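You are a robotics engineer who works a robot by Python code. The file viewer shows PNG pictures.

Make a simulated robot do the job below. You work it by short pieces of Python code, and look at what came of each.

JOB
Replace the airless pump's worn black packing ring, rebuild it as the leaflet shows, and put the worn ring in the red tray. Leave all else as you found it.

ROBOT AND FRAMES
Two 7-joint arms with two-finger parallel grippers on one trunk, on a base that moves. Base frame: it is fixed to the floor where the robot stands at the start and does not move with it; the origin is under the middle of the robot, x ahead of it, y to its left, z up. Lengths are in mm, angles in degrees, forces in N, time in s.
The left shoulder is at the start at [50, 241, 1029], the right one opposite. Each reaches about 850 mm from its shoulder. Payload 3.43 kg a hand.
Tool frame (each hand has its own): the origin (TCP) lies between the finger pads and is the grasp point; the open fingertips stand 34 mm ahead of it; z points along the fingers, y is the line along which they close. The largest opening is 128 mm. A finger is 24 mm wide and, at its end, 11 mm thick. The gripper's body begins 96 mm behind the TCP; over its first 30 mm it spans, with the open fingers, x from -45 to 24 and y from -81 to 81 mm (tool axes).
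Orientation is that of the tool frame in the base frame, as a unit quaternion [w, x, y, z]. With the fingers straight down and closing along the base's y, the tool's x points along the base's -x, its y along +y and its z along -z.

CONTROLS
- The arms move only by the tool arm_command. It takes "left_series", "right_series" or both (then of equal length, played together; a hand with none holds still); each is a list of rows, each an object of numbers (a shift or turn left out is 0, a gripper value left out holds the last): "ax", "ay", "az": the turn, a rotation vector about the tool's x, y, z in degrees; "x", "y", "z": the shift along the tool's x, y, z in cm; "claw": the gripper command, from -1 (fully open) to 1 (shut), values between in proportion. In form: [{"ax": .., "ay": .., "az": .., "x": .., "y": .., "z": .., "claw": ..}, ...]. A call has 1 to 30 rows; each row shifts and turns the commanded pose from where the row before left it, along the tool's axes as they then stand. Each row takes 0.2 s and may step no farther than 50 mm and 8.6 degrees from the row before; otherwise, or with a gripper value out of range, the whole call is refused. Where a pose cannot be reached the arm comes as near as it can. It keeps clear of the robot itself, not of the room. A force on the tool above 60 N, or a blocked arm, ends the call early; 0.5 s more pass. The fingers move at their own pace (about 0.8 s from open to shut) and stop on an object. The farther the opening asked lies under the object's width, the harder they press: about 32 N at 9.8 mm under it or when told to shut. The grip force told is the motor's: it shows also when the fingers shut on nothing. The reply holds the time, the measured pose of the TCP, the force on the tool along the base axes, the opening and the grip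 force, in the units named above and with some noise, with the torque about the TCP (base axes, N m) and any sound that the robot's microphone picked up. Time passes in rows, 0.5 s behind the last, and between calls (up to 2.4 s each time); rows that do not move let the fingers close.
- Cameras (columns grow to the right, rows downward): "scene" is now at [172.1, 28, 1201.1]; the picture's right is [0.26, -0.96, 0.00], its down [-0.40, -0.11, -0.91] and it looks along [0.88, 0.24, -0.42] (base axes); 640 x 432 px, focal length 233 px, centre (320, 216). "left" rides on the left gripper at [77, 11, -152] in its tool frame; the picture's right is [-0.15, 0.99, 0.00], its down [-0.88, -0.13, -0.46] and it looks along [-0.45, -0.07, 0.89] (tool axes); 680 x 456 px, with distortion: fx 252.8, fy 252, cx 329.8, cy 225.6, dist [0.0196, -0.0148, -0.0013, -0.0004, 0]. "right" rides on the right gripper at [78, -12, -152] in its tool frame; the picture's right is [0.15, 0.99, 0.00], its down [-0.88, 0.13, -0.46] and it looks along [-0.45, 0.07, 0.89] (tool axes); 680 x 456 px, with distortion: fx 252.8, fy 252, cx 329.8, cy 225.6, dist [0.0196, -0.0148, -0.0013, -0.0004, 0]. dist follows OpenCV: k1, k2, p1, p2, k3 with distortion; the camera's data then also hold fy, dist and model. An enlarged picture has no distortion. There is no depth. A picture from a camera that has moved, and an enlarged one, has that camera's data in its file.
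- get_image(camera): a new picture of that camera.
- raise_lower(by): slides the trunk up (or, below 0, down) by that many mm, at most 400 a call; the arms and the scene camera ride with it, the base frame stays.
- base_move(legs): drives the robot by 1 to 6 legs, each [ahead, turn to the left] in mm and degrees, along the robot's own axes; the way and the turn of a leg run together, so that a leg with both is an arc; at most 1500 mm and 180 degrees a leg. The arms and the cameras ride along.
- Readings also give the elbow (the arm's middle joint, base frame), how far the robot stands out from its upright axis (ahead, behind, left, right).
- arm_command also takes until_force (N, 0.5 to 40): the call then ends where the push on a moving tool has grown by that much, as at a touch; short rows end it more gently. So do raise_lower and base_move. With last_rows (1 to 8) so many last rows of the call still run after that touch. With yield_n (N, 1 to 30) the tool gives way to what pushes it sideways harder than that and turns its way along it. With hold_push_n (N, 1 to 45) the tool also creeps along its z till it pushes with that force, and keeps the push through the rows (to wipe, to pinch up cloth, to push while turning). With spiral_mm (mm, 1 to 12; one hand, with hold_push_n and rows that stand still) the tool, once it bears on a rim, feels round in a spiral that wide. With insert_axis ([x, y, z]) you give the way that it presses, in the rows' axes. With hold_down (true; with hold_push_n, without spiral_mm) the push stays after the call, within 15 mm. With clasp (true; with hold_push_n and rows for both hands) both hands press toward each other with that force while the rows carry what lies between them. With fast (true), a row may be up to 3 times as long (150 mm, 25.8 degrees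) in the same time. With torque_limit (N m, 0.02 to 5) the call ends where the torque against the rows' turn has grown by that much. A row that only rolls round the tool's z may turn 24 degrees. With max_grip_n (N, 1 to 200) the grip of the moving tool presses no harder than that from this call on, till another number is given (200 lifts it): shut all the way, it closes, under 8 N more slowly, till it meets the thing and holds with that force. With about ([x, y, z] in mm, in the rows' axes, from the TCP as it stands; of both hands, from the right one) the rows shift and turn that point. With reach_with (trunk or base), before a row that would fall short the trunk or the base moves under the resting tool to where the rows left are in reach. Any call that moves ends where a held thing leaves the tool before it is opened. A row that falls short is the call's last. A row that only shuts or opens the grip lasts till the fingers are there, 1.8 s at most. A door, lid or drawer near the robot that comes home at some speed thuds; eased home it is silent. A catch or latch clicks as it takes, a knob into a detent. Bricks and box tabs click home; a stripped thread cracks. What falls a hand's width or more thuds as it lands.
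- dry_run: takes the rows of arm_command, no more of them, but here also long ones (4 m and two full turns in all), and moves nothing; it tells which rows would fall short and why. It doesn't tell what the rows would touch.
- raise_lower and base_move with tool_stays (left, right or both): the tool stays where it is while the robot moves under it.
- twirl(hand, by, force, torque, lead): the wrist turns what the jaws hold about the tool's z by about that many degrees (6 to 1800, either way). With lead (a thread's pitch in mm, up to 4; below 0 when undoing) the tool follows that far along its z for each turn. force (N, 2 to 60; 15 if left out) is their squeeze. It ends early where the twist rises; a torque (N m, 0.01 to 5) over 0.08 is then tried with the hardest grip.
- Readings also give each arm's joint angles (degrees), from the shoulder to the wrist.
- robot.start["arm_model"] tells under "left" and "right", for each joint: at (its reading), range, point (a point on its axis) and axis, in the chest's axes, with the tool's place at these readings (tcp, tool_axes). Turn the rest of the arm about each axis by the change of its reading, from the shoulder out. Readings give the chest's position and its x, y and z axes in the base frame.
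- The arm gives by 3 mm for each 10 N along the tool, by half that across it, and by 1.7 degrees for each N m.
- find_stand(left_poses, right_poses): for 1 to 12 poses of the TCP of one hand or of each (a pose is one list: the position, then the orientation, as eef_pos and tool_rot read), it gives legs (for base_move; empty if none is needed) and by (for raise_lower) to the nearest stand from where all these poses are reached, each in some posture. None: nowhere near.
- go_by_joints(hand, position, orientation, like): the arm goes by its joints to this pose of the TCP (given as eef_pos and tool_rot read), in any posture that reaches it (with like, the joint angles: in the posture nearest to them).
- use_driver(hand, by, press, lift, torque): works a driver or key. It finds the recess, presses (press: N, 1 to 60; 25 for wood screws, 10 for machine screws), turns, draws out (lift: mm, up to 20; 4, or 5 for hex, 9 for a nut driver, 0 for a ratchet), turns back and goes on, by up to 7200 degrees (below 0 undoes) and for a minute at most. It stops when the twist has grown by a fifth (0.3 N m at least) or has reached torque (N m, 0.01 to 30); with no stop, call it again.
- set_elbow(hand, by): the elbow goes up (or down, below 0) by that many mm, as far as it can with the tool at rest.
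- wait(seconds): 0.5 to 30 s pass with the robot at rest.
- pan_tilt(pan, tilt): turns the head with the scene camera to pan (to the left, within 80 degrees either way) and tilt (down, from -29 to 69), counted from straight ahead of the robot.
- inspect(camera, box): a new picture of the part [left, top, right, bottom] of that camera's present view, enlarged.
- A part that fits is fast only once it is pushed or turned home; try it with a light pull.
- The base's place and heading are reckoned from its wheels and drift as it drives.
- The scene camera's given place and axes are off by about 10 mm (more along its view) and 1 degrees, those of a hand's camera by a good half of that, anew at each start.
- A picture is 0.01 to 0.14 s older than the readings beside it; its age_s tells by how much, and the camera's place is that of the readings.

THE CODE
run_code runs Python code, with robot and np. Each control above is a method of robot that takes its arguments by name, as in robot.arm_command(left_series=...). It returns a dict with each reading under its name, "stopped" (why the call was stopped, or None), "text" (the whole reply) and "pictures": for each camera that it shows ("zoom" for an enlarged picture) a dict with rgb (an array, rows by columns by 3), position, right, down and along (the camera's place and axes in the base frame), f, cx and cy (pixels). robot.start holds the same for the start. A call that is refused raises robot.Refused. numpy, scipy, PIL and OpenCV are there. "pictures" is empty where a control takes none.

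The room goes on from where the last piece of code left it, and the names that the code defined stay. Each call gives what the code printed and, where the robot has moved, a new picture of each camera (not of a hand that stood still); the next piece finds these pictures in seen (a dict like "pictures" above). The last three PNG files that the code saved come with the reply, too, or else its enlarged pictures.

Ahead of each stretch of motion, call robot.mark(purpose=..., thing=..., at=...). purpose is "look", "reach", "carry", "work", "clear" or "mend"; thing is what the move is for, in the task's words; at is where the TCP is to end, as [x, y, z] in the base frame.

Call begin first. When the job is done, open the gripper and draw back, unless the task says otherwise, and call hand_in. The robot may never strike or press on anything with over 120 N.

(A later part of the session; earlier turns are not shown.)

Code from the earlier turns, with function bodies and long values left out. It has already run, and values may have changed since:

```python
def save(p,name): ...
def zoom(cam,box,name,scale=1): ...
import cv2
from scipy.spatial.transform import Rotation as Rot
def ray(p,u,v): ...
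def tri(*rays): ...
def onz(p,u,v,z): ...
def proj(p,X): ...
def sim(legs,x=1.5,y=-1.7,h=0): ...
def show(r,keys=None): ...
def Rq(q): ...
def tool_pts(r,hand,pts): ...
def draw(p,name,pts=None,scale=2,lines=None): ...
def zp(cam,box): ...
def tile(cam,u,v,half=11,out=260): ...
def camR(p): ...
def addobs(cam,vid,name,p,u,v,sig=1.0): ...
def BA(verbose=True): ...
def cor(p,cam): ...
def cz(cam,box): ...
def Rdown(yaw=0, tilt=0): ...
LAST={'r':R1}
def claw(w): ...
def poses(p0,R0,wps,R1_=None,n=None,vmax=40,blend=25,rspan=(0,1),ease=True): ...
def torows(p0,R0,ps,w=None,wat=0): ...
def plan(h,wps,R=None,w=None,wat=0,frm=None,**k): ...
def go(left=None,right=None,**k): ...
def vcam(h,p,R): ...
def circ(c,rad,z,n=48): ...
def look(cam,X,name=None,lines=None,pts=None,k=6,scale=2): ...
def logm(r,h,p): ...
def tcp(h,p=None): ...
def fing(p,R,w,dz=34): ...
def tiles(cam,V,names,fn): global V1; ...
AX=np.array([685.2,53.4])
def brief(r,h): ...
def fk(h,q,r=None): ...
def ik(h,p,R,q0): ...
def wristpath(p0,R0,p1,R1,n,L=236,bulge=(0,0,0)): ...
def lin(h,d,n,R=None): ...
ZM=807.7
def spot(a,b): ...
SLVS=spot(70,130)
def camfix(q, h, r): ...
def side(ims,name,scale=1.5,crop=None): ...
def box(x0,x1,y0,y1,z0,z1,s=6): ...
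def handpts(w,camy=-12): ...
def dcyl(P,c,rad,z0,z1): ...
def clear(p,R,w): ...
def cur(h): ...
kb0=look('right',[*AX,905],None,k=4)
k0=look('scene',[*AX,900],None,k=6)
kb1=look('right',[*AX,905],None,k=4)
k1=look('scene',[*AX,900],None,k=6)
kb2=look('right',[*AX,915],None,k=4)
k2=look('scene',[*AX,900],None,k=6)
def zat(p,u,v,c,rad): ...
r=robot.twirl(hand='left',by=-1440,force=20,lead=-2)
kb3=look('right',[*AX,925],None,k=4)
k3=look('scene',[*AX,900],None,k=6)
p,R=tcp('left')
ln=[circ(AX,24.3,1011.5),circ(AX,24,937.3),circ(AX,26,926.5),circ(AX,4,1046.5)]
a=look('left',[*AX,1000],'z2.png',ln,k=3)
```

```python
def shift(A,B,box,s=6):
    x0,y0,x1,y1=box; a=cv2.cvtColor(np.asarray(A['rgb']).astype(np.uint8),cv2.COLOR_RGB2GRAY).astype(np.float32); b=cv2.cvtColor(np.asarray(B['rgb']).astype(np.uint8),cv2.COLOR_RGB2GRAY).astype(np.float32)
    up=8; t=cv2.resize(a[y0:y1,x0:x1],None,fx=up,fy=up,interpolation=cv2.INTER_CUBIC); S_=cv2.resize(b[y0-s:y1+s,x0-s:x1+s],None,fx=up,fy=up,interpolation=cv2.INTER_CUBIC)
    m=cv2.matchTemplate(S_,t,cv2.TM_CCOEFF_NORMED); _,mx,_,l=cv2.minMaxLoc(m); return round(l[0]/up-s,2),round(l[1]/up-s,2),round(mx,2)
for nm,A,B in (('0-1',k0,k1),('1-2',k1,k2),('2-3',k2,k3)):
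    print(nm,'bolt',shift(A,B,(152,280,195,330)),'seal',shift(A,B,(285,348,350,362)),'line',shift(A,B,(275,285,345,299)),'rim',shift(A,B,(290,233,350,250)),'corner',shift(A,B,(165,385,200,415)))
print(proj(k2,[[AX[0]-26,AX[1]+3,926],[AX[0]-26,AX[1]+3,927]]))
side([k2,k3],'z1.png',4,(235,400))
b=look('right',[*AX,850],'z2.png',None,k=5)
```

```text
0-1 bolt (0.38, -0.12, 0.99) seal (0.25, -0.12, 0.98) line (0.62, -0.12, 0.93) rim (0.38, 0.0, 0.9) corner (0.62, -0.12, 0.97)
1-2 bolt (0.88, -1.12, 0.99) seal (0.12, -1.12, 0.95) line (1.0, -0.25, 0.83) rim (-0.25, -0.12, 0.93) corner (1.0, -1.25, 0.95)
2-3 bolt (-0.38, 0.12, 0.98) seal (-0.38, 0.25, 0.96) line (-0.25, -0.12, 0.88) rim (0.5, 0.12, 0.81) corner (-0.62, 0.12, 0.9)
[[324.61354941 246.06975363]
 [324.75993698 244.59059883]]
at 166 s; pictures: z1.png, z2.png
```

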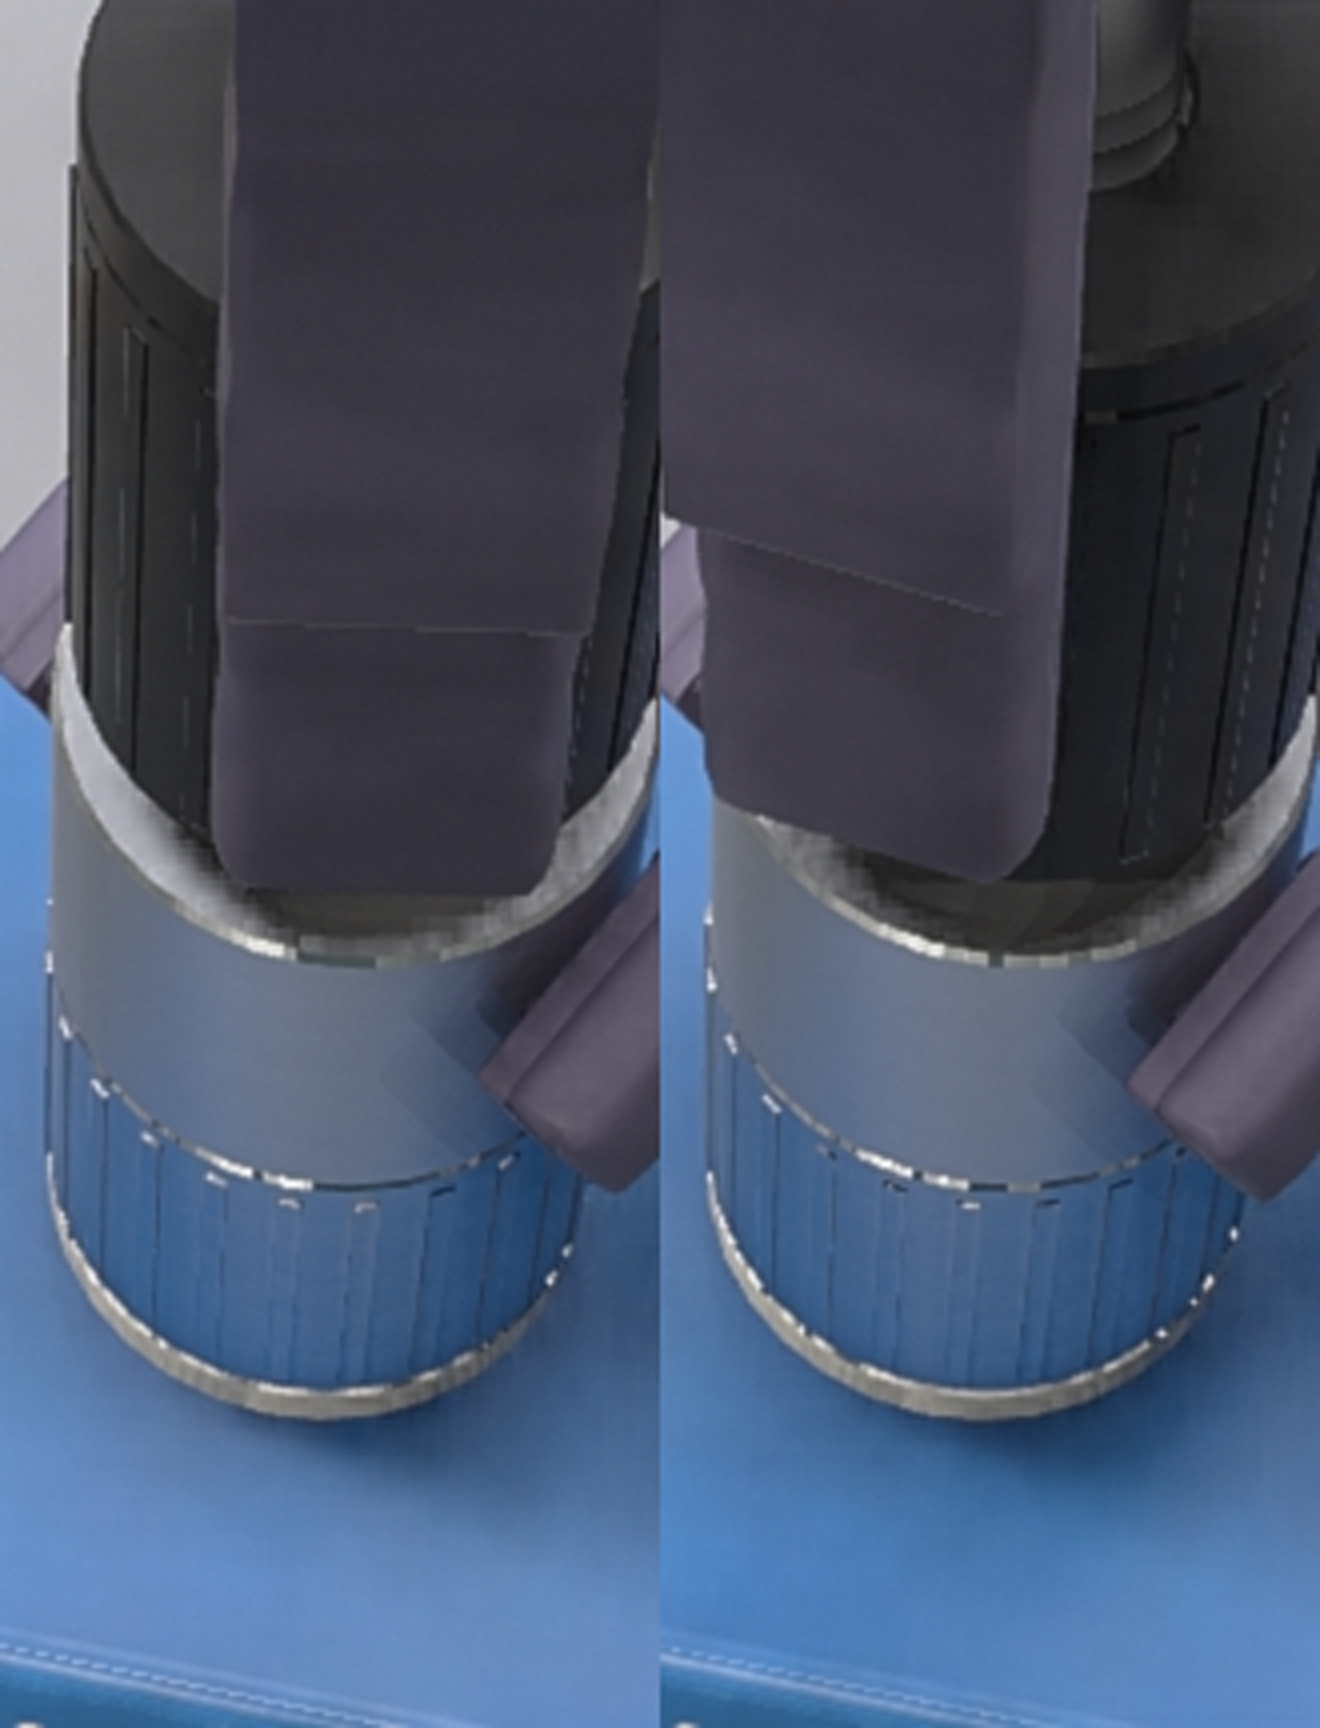

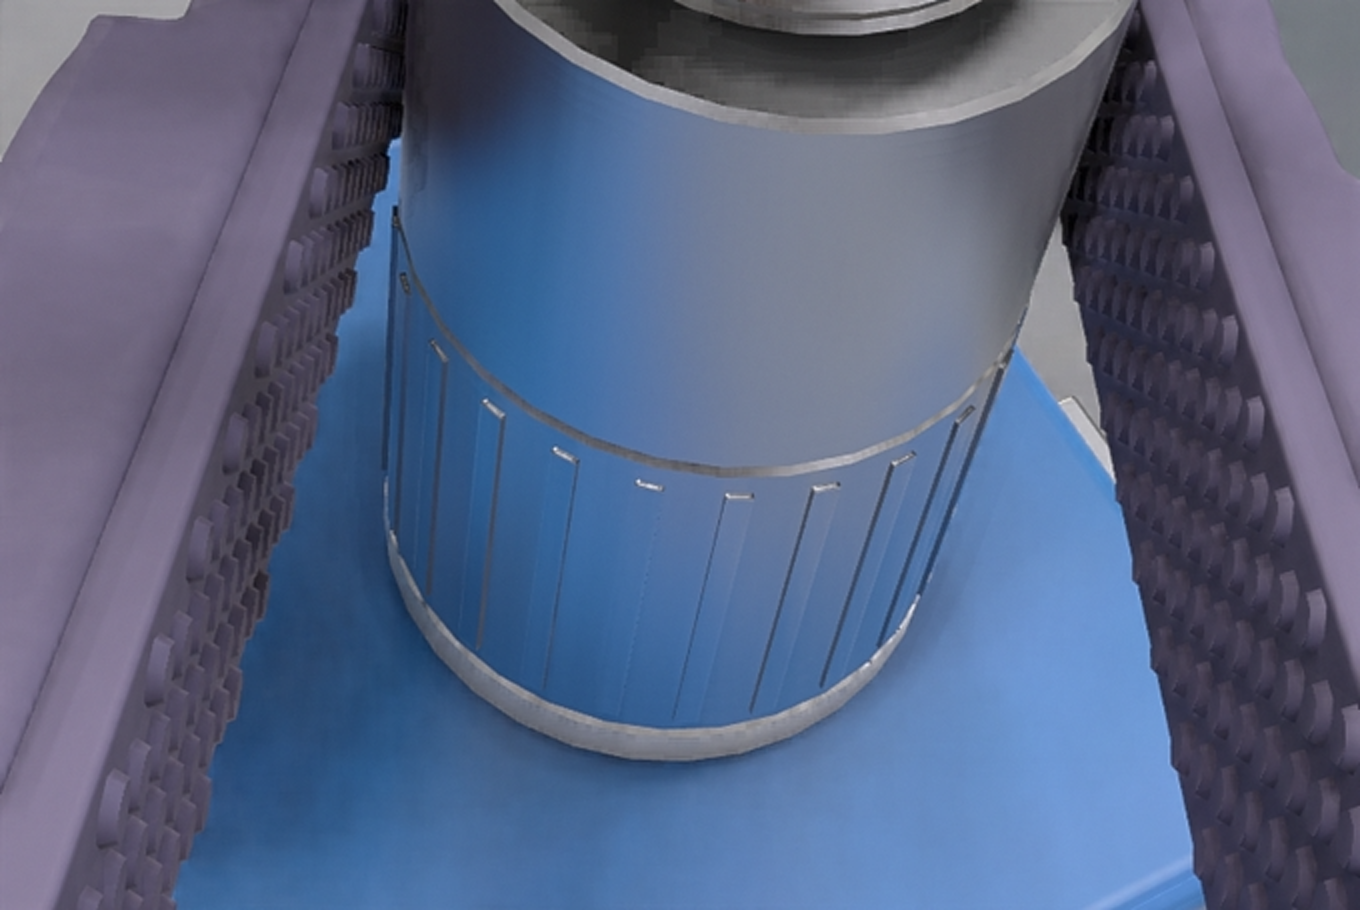

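```python
p,R=tcp('left'); X=onz(a,660/2,479/2,1011.3); off=X-p; print('nut rel. to TCP',off.round(1))
robot.mark(purpose='mend',thing='black packing nut',at=[685,53,1011])
r=robot.set_elbow(hand='left',by=130); LAST['r']=r; brief(r,'left'); print(r['left_joint angles'],r['left_elbow'])
p,R=tcp('left'); print(R.apply([0,0,1]).round(4),Rq(r['left_tool_rot']).apply([0,0,1]).round(4))
a=look('left',[*AX,1000],'z2.png',[circ(p,24.3,1011.3),circ(p,4,1046.5)],k=3)
```

```text
nut rel. to TCP [ 0.6  1.3 -1.7]
left t 166.7 pos [ 683.8   55.2 1013.1] [684.4, 53.8, 1011.2] rot [  -1.2   -0.8 -115. ] F [0.1, 0.9, 0.4] T [-0.01, -0.01, -0.01] w 71.2 g 0.1 stop None
[106.6, 9.2, -104.1, 94.9, 106.1, -76.7, -27.6] [656.1, 351.9, 1307.8]
[-0.008  -0.0198 -0.9998] [-0.0071 -0.0187 -0.9998]
at 167 s; pictures: scene, z2.png
```

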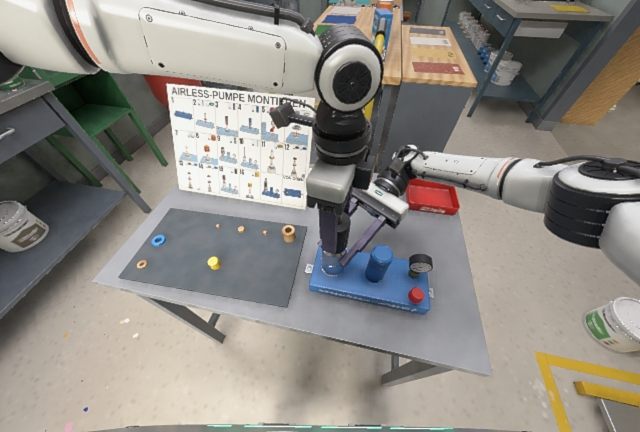

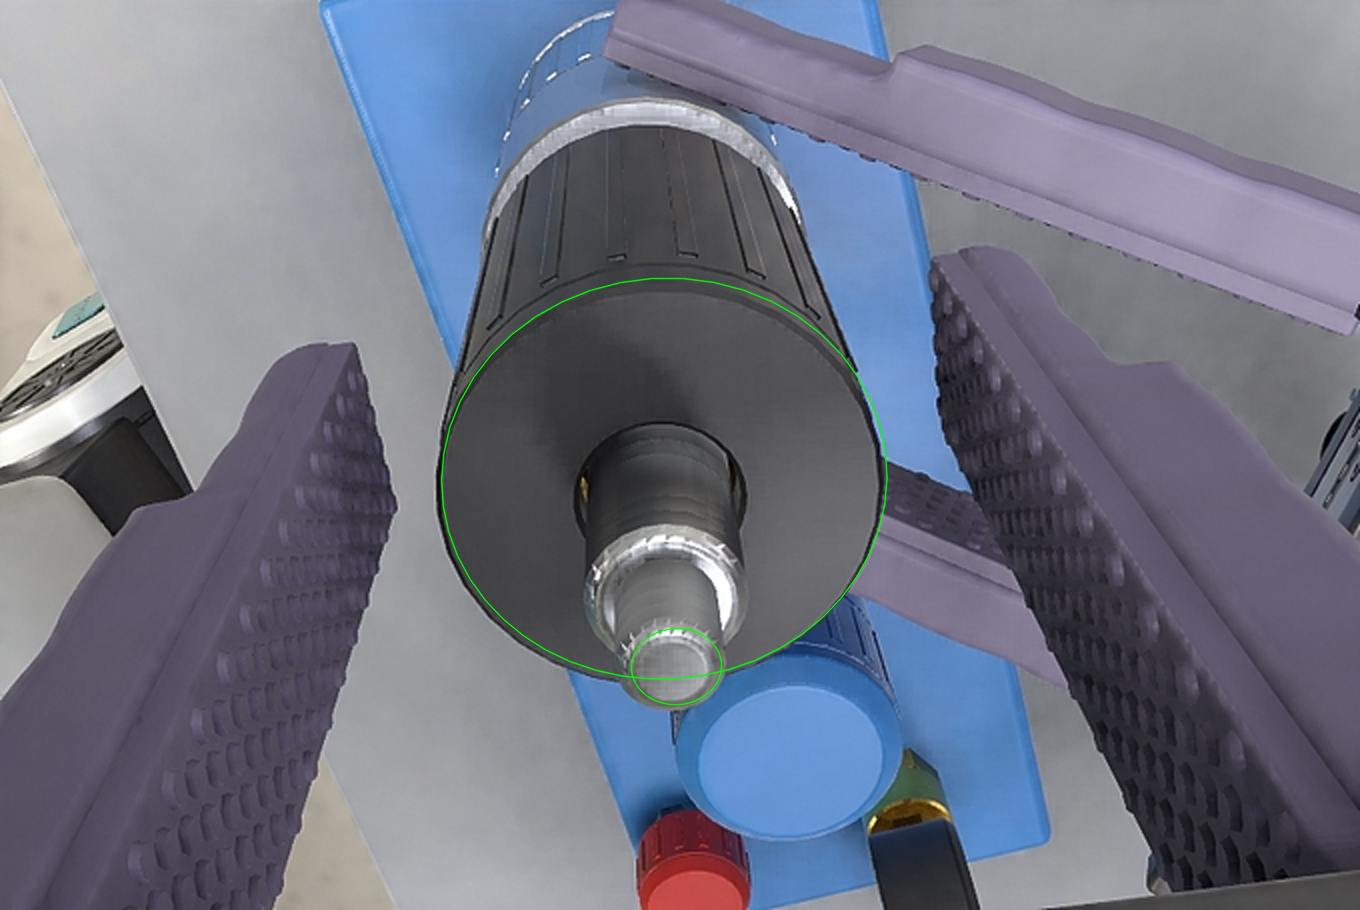

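```python
def yaw_of(R):
    x=R.apply([1,0,0]); return float(np.degrees(np.arctan2(-x[1],-x[0])))
def Rnow(h):
    return Rot.concatenate([tcp(h)[1],Rq(LAST['r'][h+'_tool_rot'])]).mean()
R=Rnow('left'); Rt=Rdown(yaw_of(R)); p=cur('left')[0]
rows=torows(p,R,[(p+[0.2,0,0],Rt)],w=56)+[dict(claw=1.0)]
r=go(left=rows); print(Rnow('left').apply([0,0,1]).round(4))
r=go(left=[dict(z=-0.15)]*6,until_force=10); print(r['right_wrist_force'],r['right_ft_torque'])
kb4=look('right',[*AX,930],'z1.png',[circ(AX,24,937.3),circ(AX,26,926.5)],k=4)
```

```text
left t 168.1 pos [ 684.7   54.2 1013.3] [684.4, 53.8, 1011.5] rot [ 1.000e-01  1.000e-01 -1.151e+02] F [1.0, 0.0, 3.3] T [0.04, 0.06, 0.0] w 47.2 g 32.3 stop None
[ 0.002   0.0025 -1.    ]
left t 169.5 pos [ 685.    54.3 1013.3] [685.3, 54.9, 1011.9] rot [ 2.00e-01  1.00e-01 -1.15e+02] F [-0.3, 0.2, -0.4] T [-0.03, -0.02, 0.01] w 47.2 g 32.2 stop stopped in row 4 (left hand): the force on the tool changed by as much as was asked; the commanded pose now lies on the row's line, as far along as the tool got
    ["stopped in row 4 (left hand): the force on the tool changed by as much as was asked; the commanded pose now lies on the row's line, as far along as the tool got"]
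[-0.1, 1.0, -0.5] [0.01, -0.01, 0.05]
at 169 s; pictures: scene, left, z1.png
```

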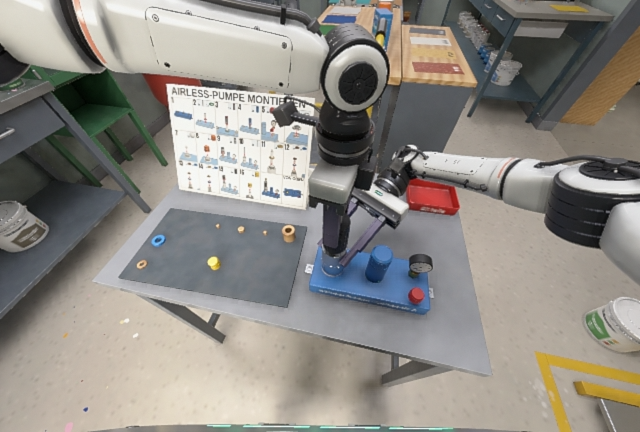

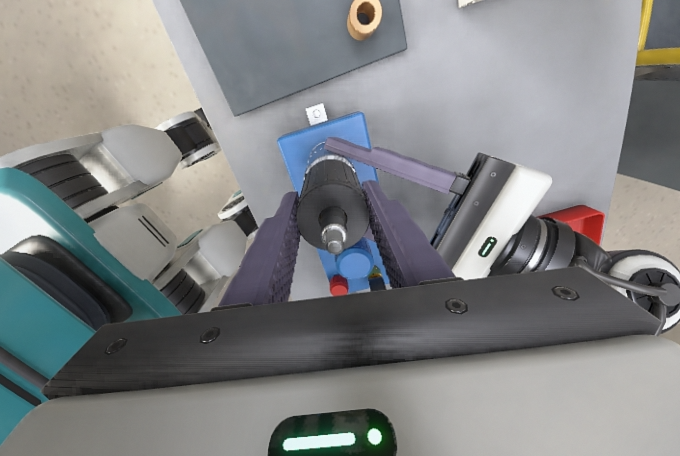

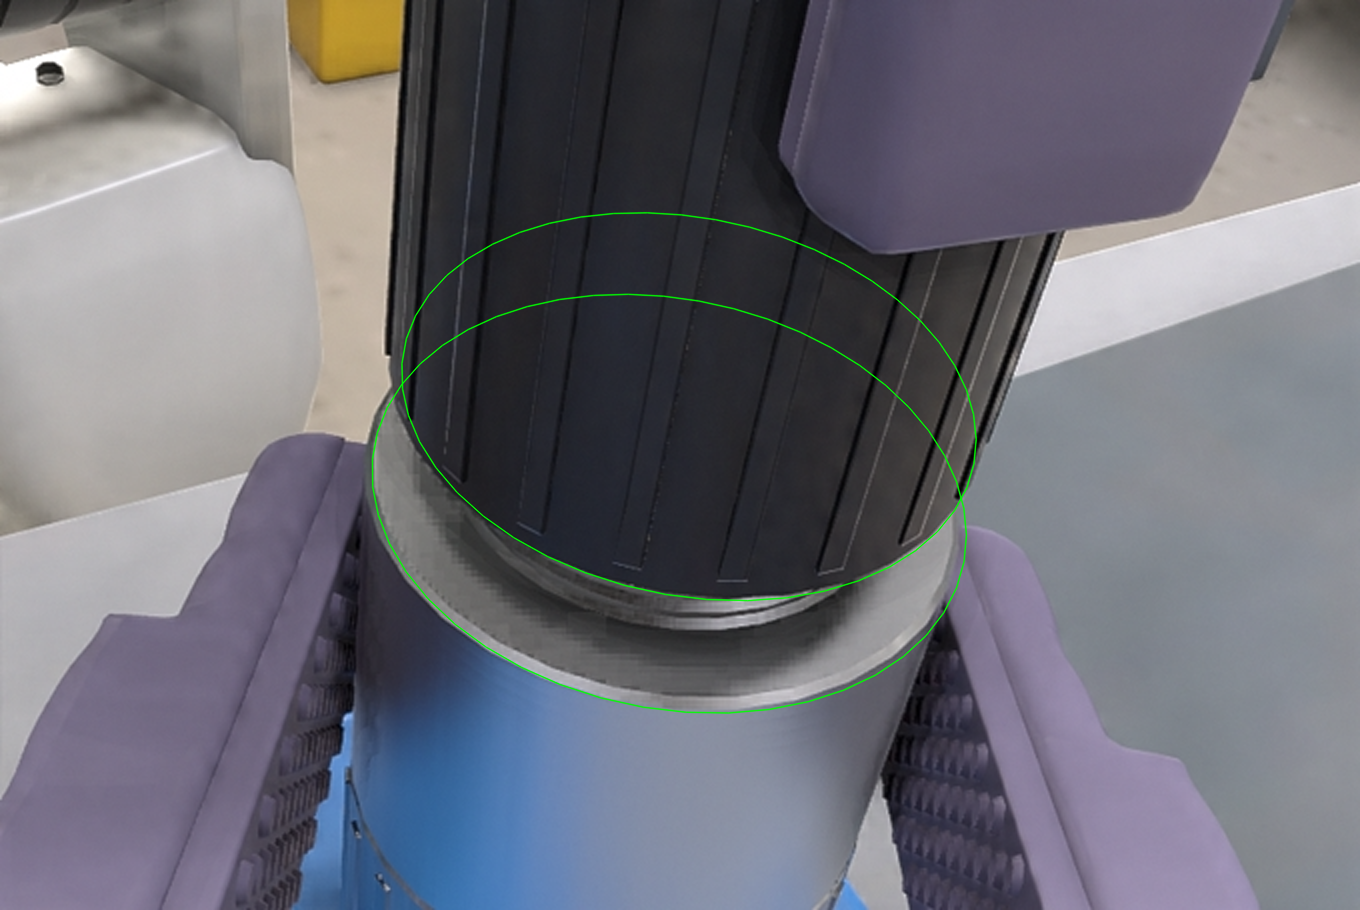

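```python
def roll(deg,step,lead=2.0,pre=0):
    n=int(np.ceil(abs(deg)/step)); a=deg/n
    rows=[dict(az=a,z=a/360*lead/10) for _ in range(n)]; rows[0]['z']+=pre/10
    return rows
robot.mark(purpose='work',thing='black packing nut',at=[685,53,1013])
r=go(left=roll(-20,4,pre=-0.7)+roll(-95,12),torque_limit=0.35); print(r['right_wrist_force'],r['right_ft_torque'])
kb5=look('right',[*AX,930],'z1.png',[circ(AX,24,937.3),circ(AX,26,926.5)],k=4)
```

```text
left t 172.5 pos [ 685.    54.6 1013.2] [683.9, 53.3, 1013.6] rot [-0.  -0.2 -0.2] F [-0.9, -0.2, -1.1] T [0.01, 0.05, 0.01] w 47.2 g 32.3 stop None
[1.2, 1.1, 1.0] [0.02, -0.02, -0.01]
at 172 s; pictures: scene, left, z1.png
```

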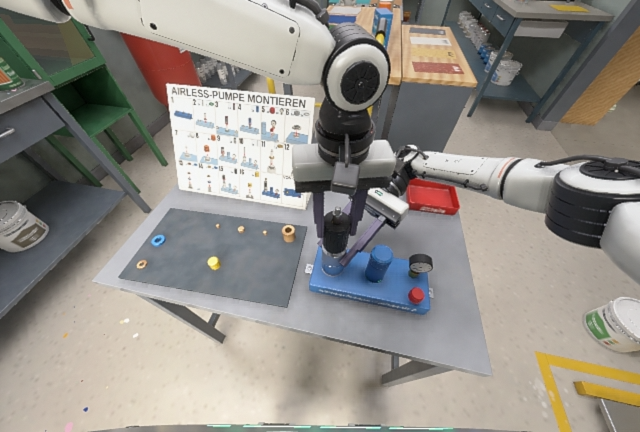

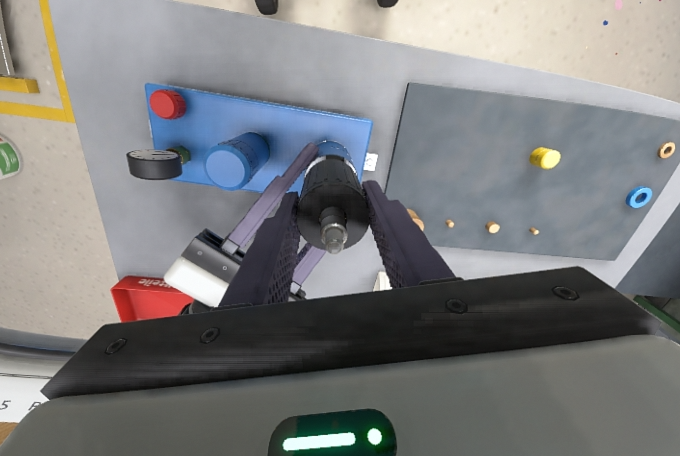

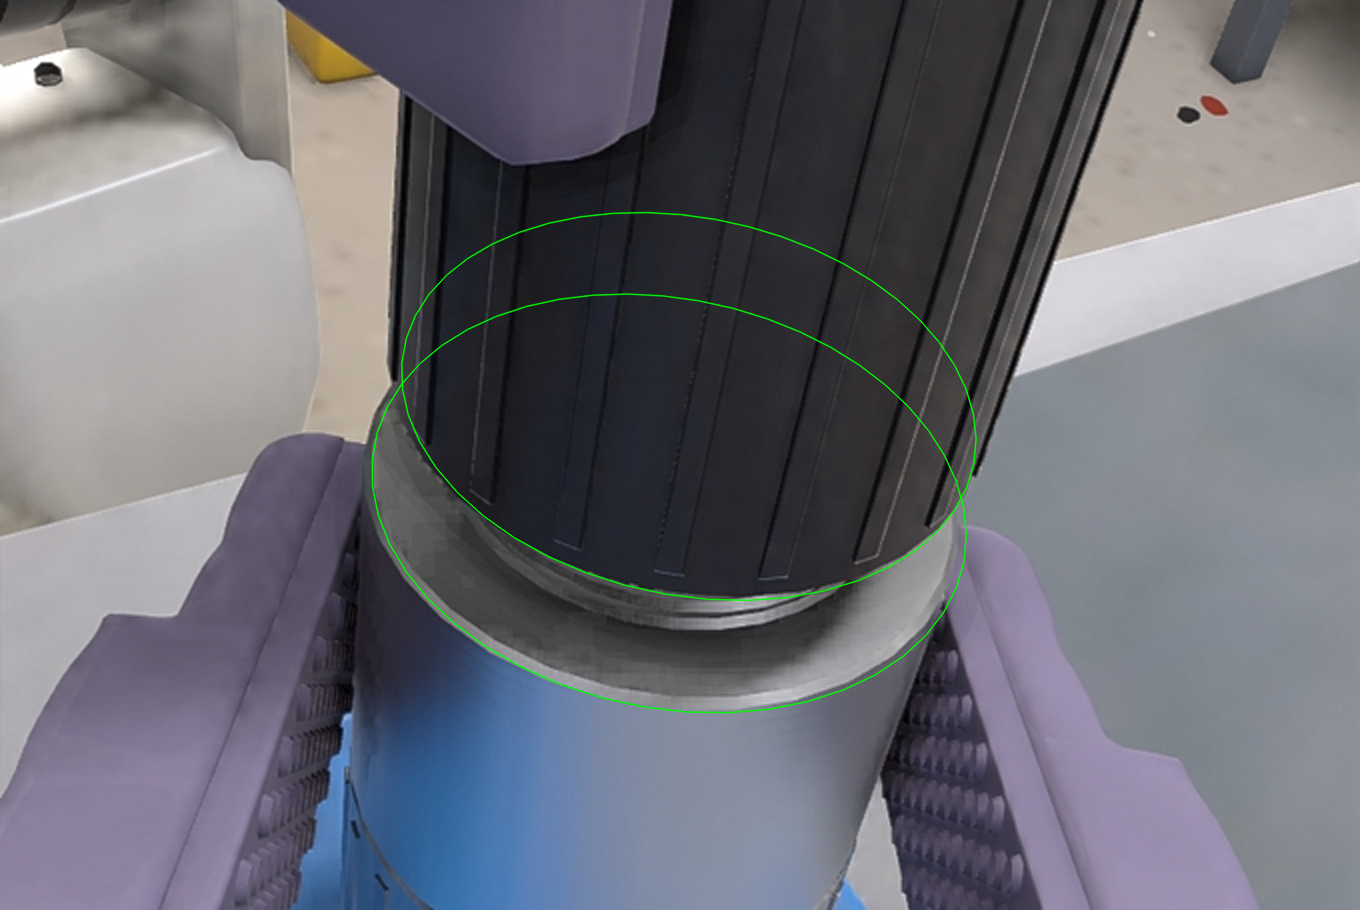

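```python
r=go(left=[dict(z=-0.2)]*6,until_force=7)
kb6=look('right',[*AX,935],'z1.png',[circ(AX,24,937.3),circ(AX,26,926.5)],k=4)
```

```text
left t 174.1 pos [ 686.2   54.1 1025.8] [685.6, 54.6, 1025.6] rot [ 0.  -0.1 -0.1] F [-0.5, 0.3, -1.8] T [0.01, 0.0, -0.03] w 47.2 g 32.3 stop None
at 174 s; pictures: scene, left, z1.png
```

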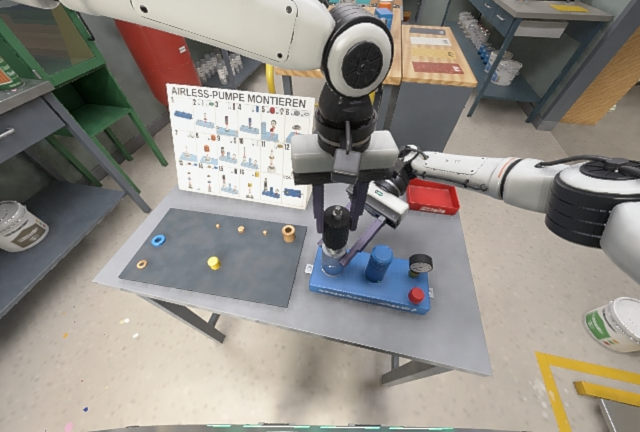

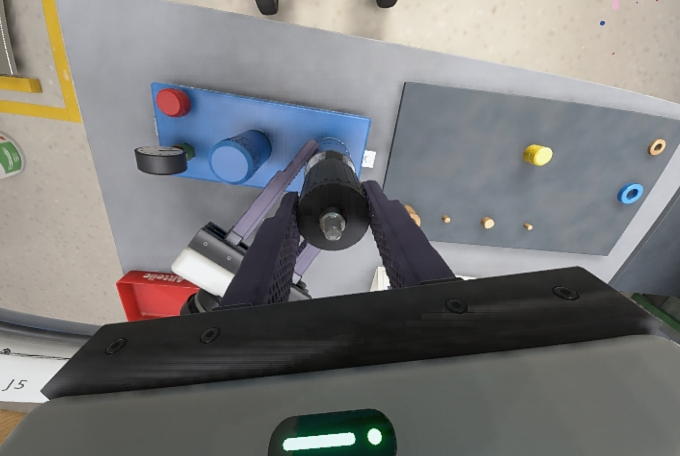

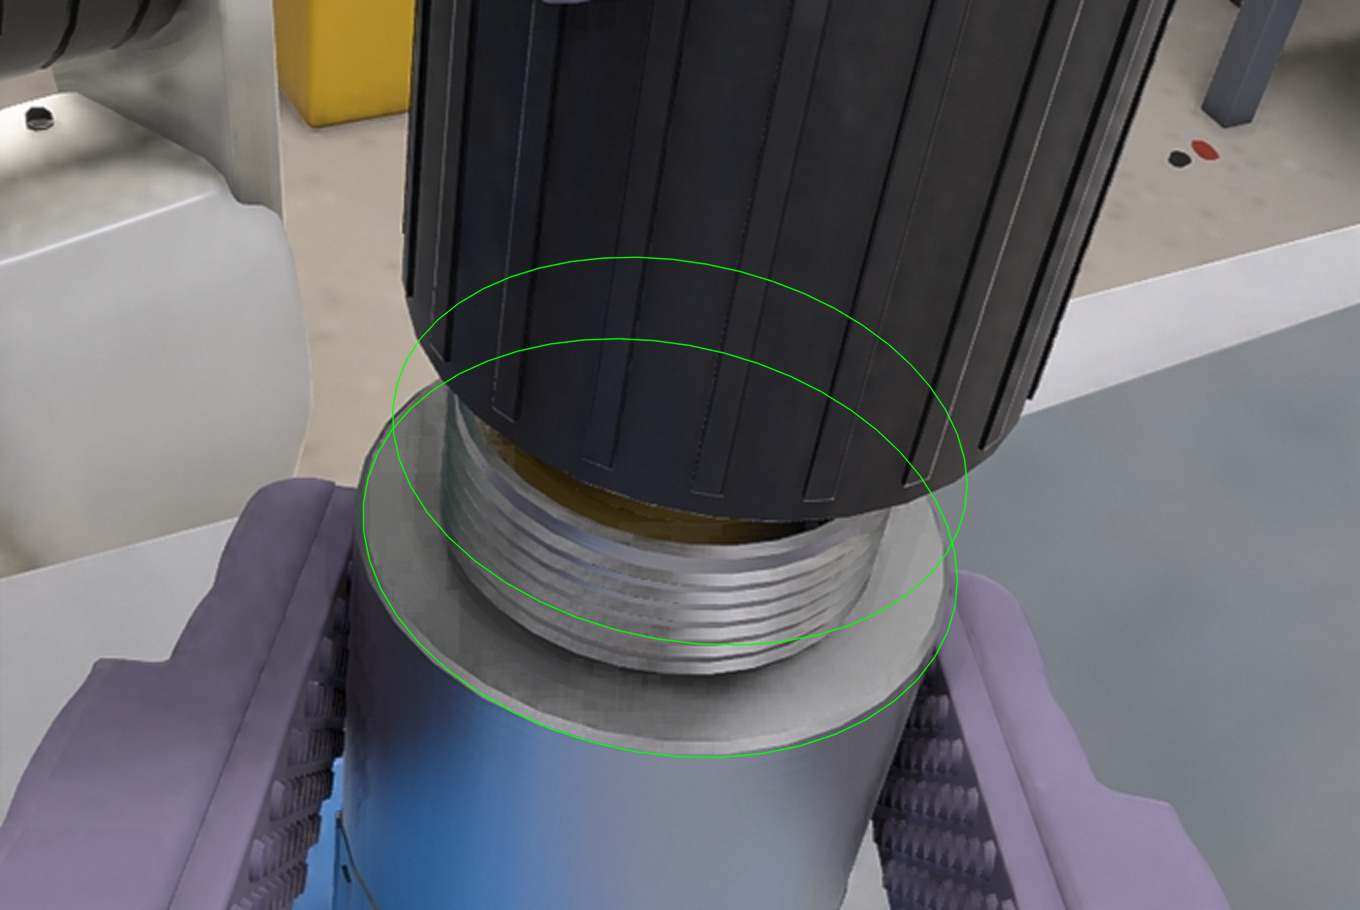

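```python
robot.mark(purpose='carry',thing='black packing nut',at=[*SLVS.round().tolist(),884])
r=go(left=lin('left',[0,0,8],1)+lin('left',[0,0,96],6)+lin('left',[0,0,8],1))
ln=[circ(AX,17,941+8*i) for i in (0,7)]
b=look('right',[*AX,985],'z1.png',None,k=2); c=look('scene',[*AX,990],'z2.png',None,k=6)
```

```text
left t 176.1 pos [ 684.6   55.6 1137. ] [686.1, 55.8, 1137.7] rot [-0.  -0.2 -0.2] F [-0.6, 0.0, -1.5] T [0.04, 0.0, 0.0] w 47.2 g 32.2 stop None
at 176 s; pictures: scene, left, z1.png, z2.png
```

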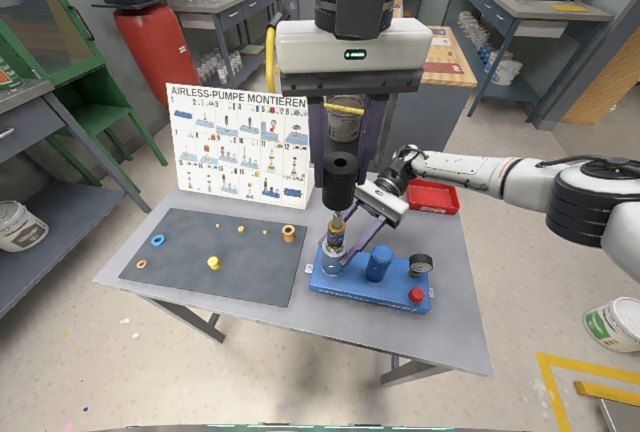

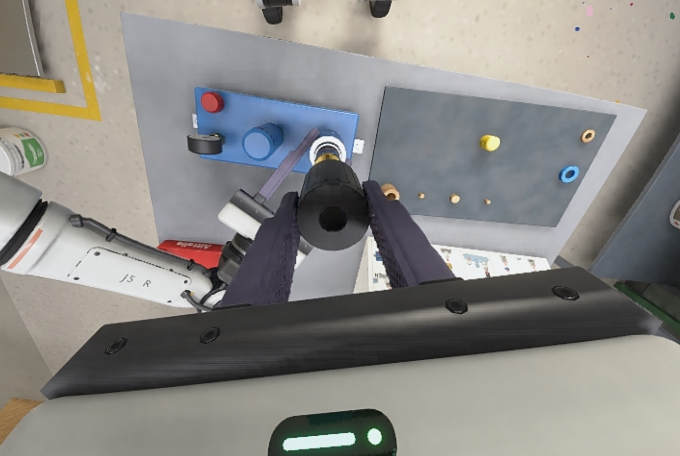

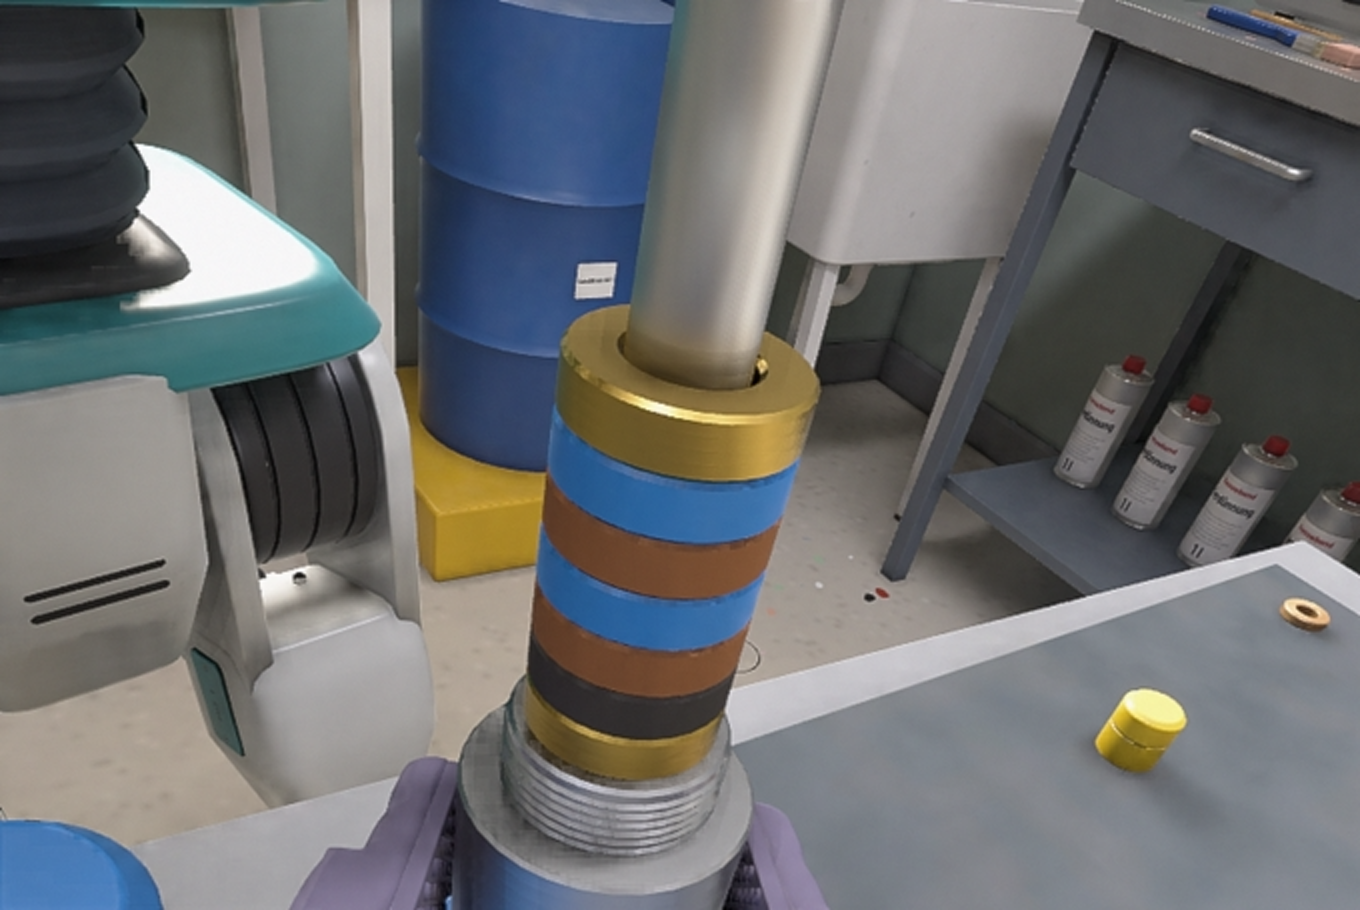

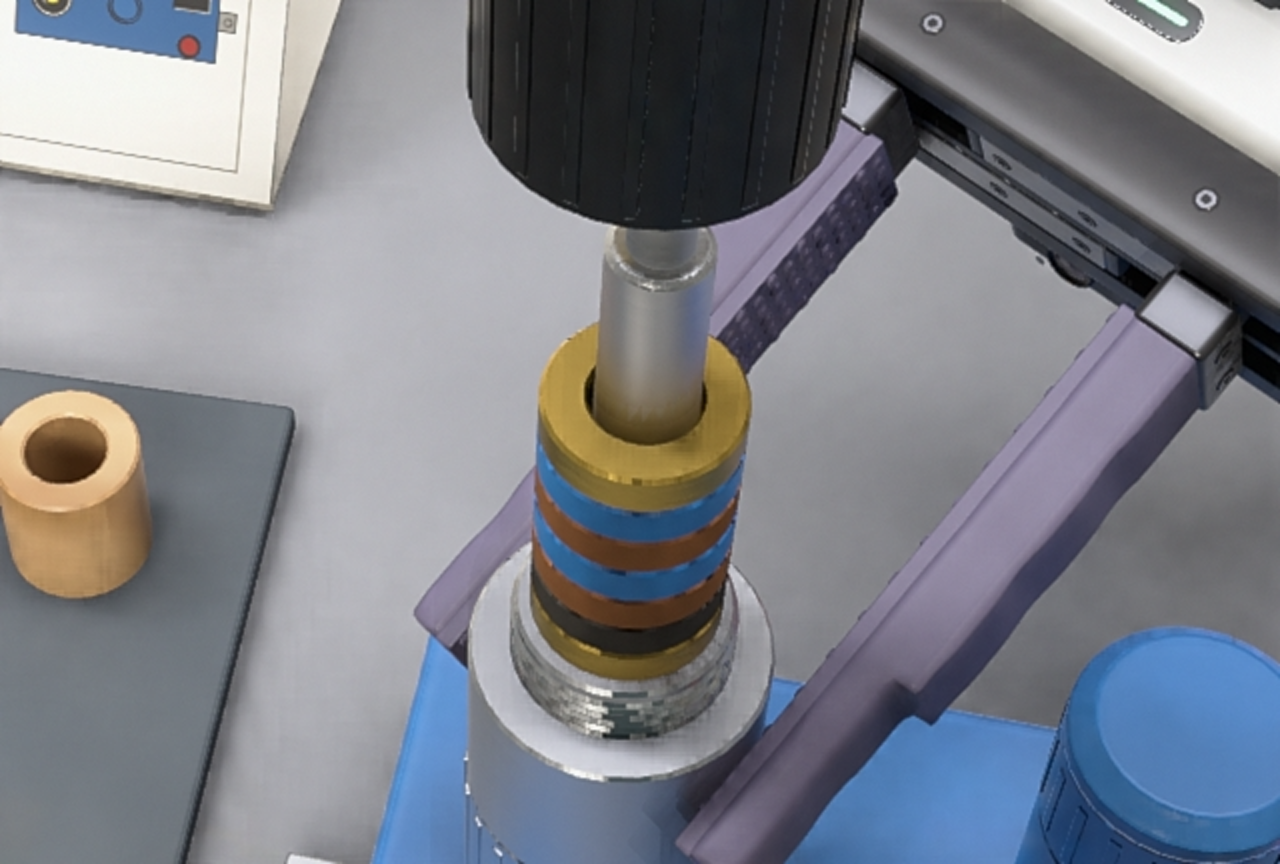

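```python
print([zat(b,u/2,v/2,AX,16) for u,v in [(705,427),(700,479),(690,541),(680,599),(670,650),(660,696),(650,738),(640,778)]], zat(b,630/2,899/2,AX,26))
print([zat(c,u/2,v/2,AX,16) for u,v in [(645,485),(643,512),(640,543),(638,573),(635,601),(632,628),(629,654),(627,679)]], zat(c,622/2,780/2,AX,26))
o,d1=ray(c,539/2,400/2);o,d2=ray(c,751/2,410/2); print('ring dia',np.linalg.norm(d1-d2)*np.linalg.norm(np.r_[AX,998]-o))
o,d1=ray(c,585/2,392/2);o,d2=ray(c,706/2,398/2); print('ring hole',np.linalg.norm(d1-d2)*np.linalg.norm(np.r_[AX,998]-o))
lr=plan('left',[[SLVS[0]-4,SLVS[1]-30,1125],[*SLVS,990],[*SLVS,892]],Rdown(0),blend=[130,50],vmax=38)
r=go(left=lr)
r=go(left=[dict(z=0.2)]*7,until_force=3)
SLVPOSE=cur('left'); print(SLVPOSE[0])
c=look('scene',[*SLVS,850],'z3.png',[circ(SLVS,24,ZM)],k=5)
```

```text
[996.11, 990.11, 982.22, 974.05, 966.15, 958.36, 950.63, 942.65] 925.96
[998.85, 991.9, 983.69, 975.5, 967.63, 959.82, 952.09, 944.45] 929.46
ring dia 31.648796052462174
ring hole 18.076661011787035
left t 179.0 pos [712.2 267.4 892.9] [711.9, 267.2, 892.4] rot [-0.   0.  -0.2] F [0.5, -1.1, -1.3] T [-0.01, 0.03, 0.01] w 47.2 g 31.7 stop None
left t 180.8 pos [711.8 268.2 883.8] [712.1, 267.4, 883.1] rot [ 0.1  0.1 -0.3] F [-0.2, -0.2, -0.6] T [0.06, -0.02, -0.03] w 47.2 g 32.4 stop stopped in row 7 (left hand): the force on the tool changed by as much as was asked; the commanded pose now lies on the row's line, as far along as the tool got
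    ["stopped in row 7 (left hand): the force on the tool changed by as much as was asked; the commanded pose now lies on the row's line, as far along as the tool got"]
[712.04880554 267.55907643 883.24674749]
at 181 s; pictures: scene, left, z3.png
```

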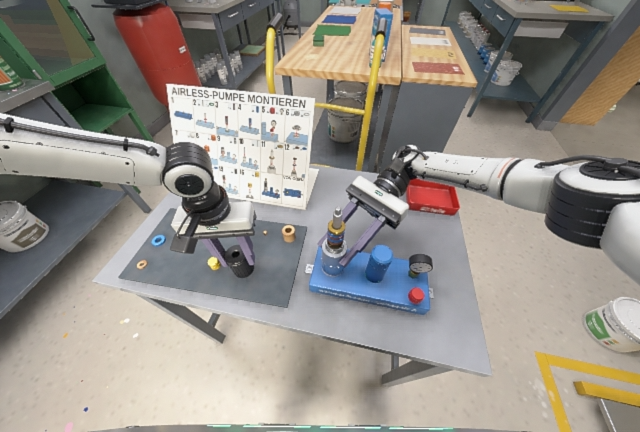

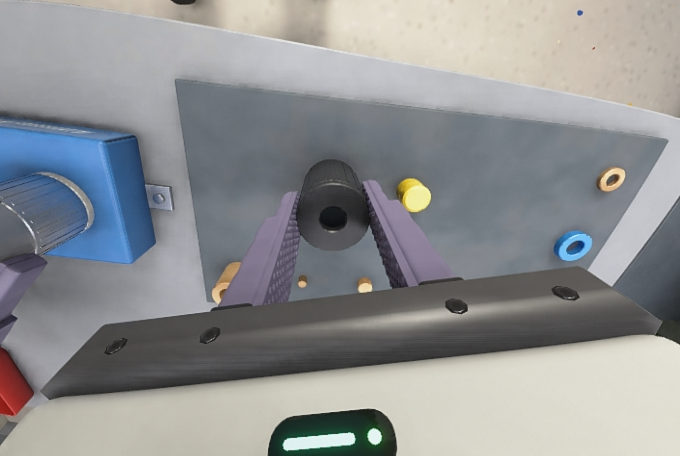

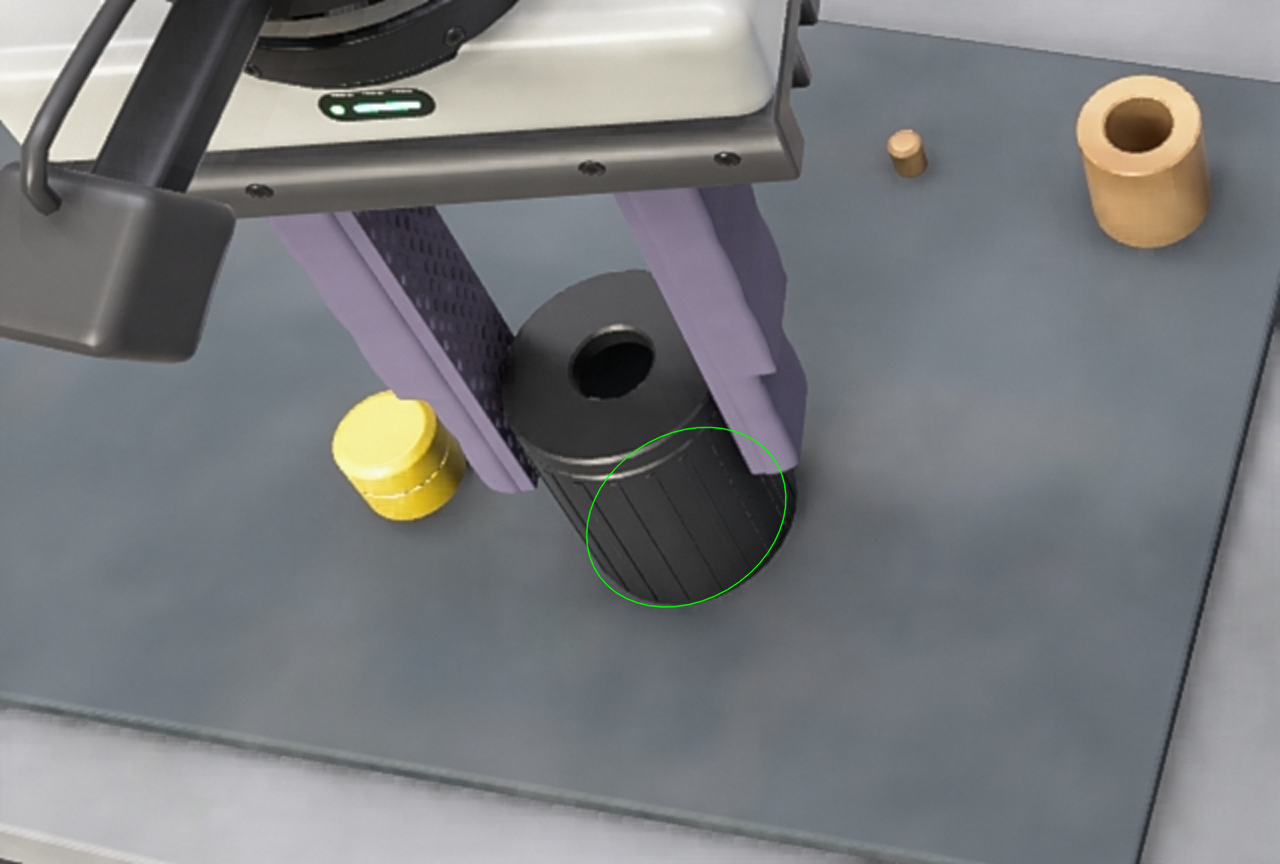

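```python
robot.mark(purpose='reach',thing='five rings above the worn ring',at=[685,53,995])
pl_,Rl_=cur('left')
rows=[dict(claw=claw(62)),dict()]+plan('left',[[*pl_[:2],1000],[695,150,1120],[*AX,1120],[*AX,1040]],Rdown(0),blend=[55,80,42],vmax=38,w=48,wat=4)
r=go(left=rows)
p,R=tcp('left')
a=look('left',[*AX,1010],'z1.png',[circ(p,16,999.5),circ(p,4,1046.5)],k=5)
b=look('right',[*AX,985],'z2.png',fing(cur('left')[0],R,48)+[circ(AX,16,959.5),circ(AX,16,999.5)],k=2)
```

```text
left t 184.9 pos [ 686.9   54.7 1039.1] [686.6, 54.0, 1040.9] rot [-0.2  0.   0.4] F [0.1, 0.7, -1.0] T [-0.01, -0.01, 0.01] w 48.1 g 0.1 stop None
at 185 s; pictures: scene, left, z1.png, z2.png
```

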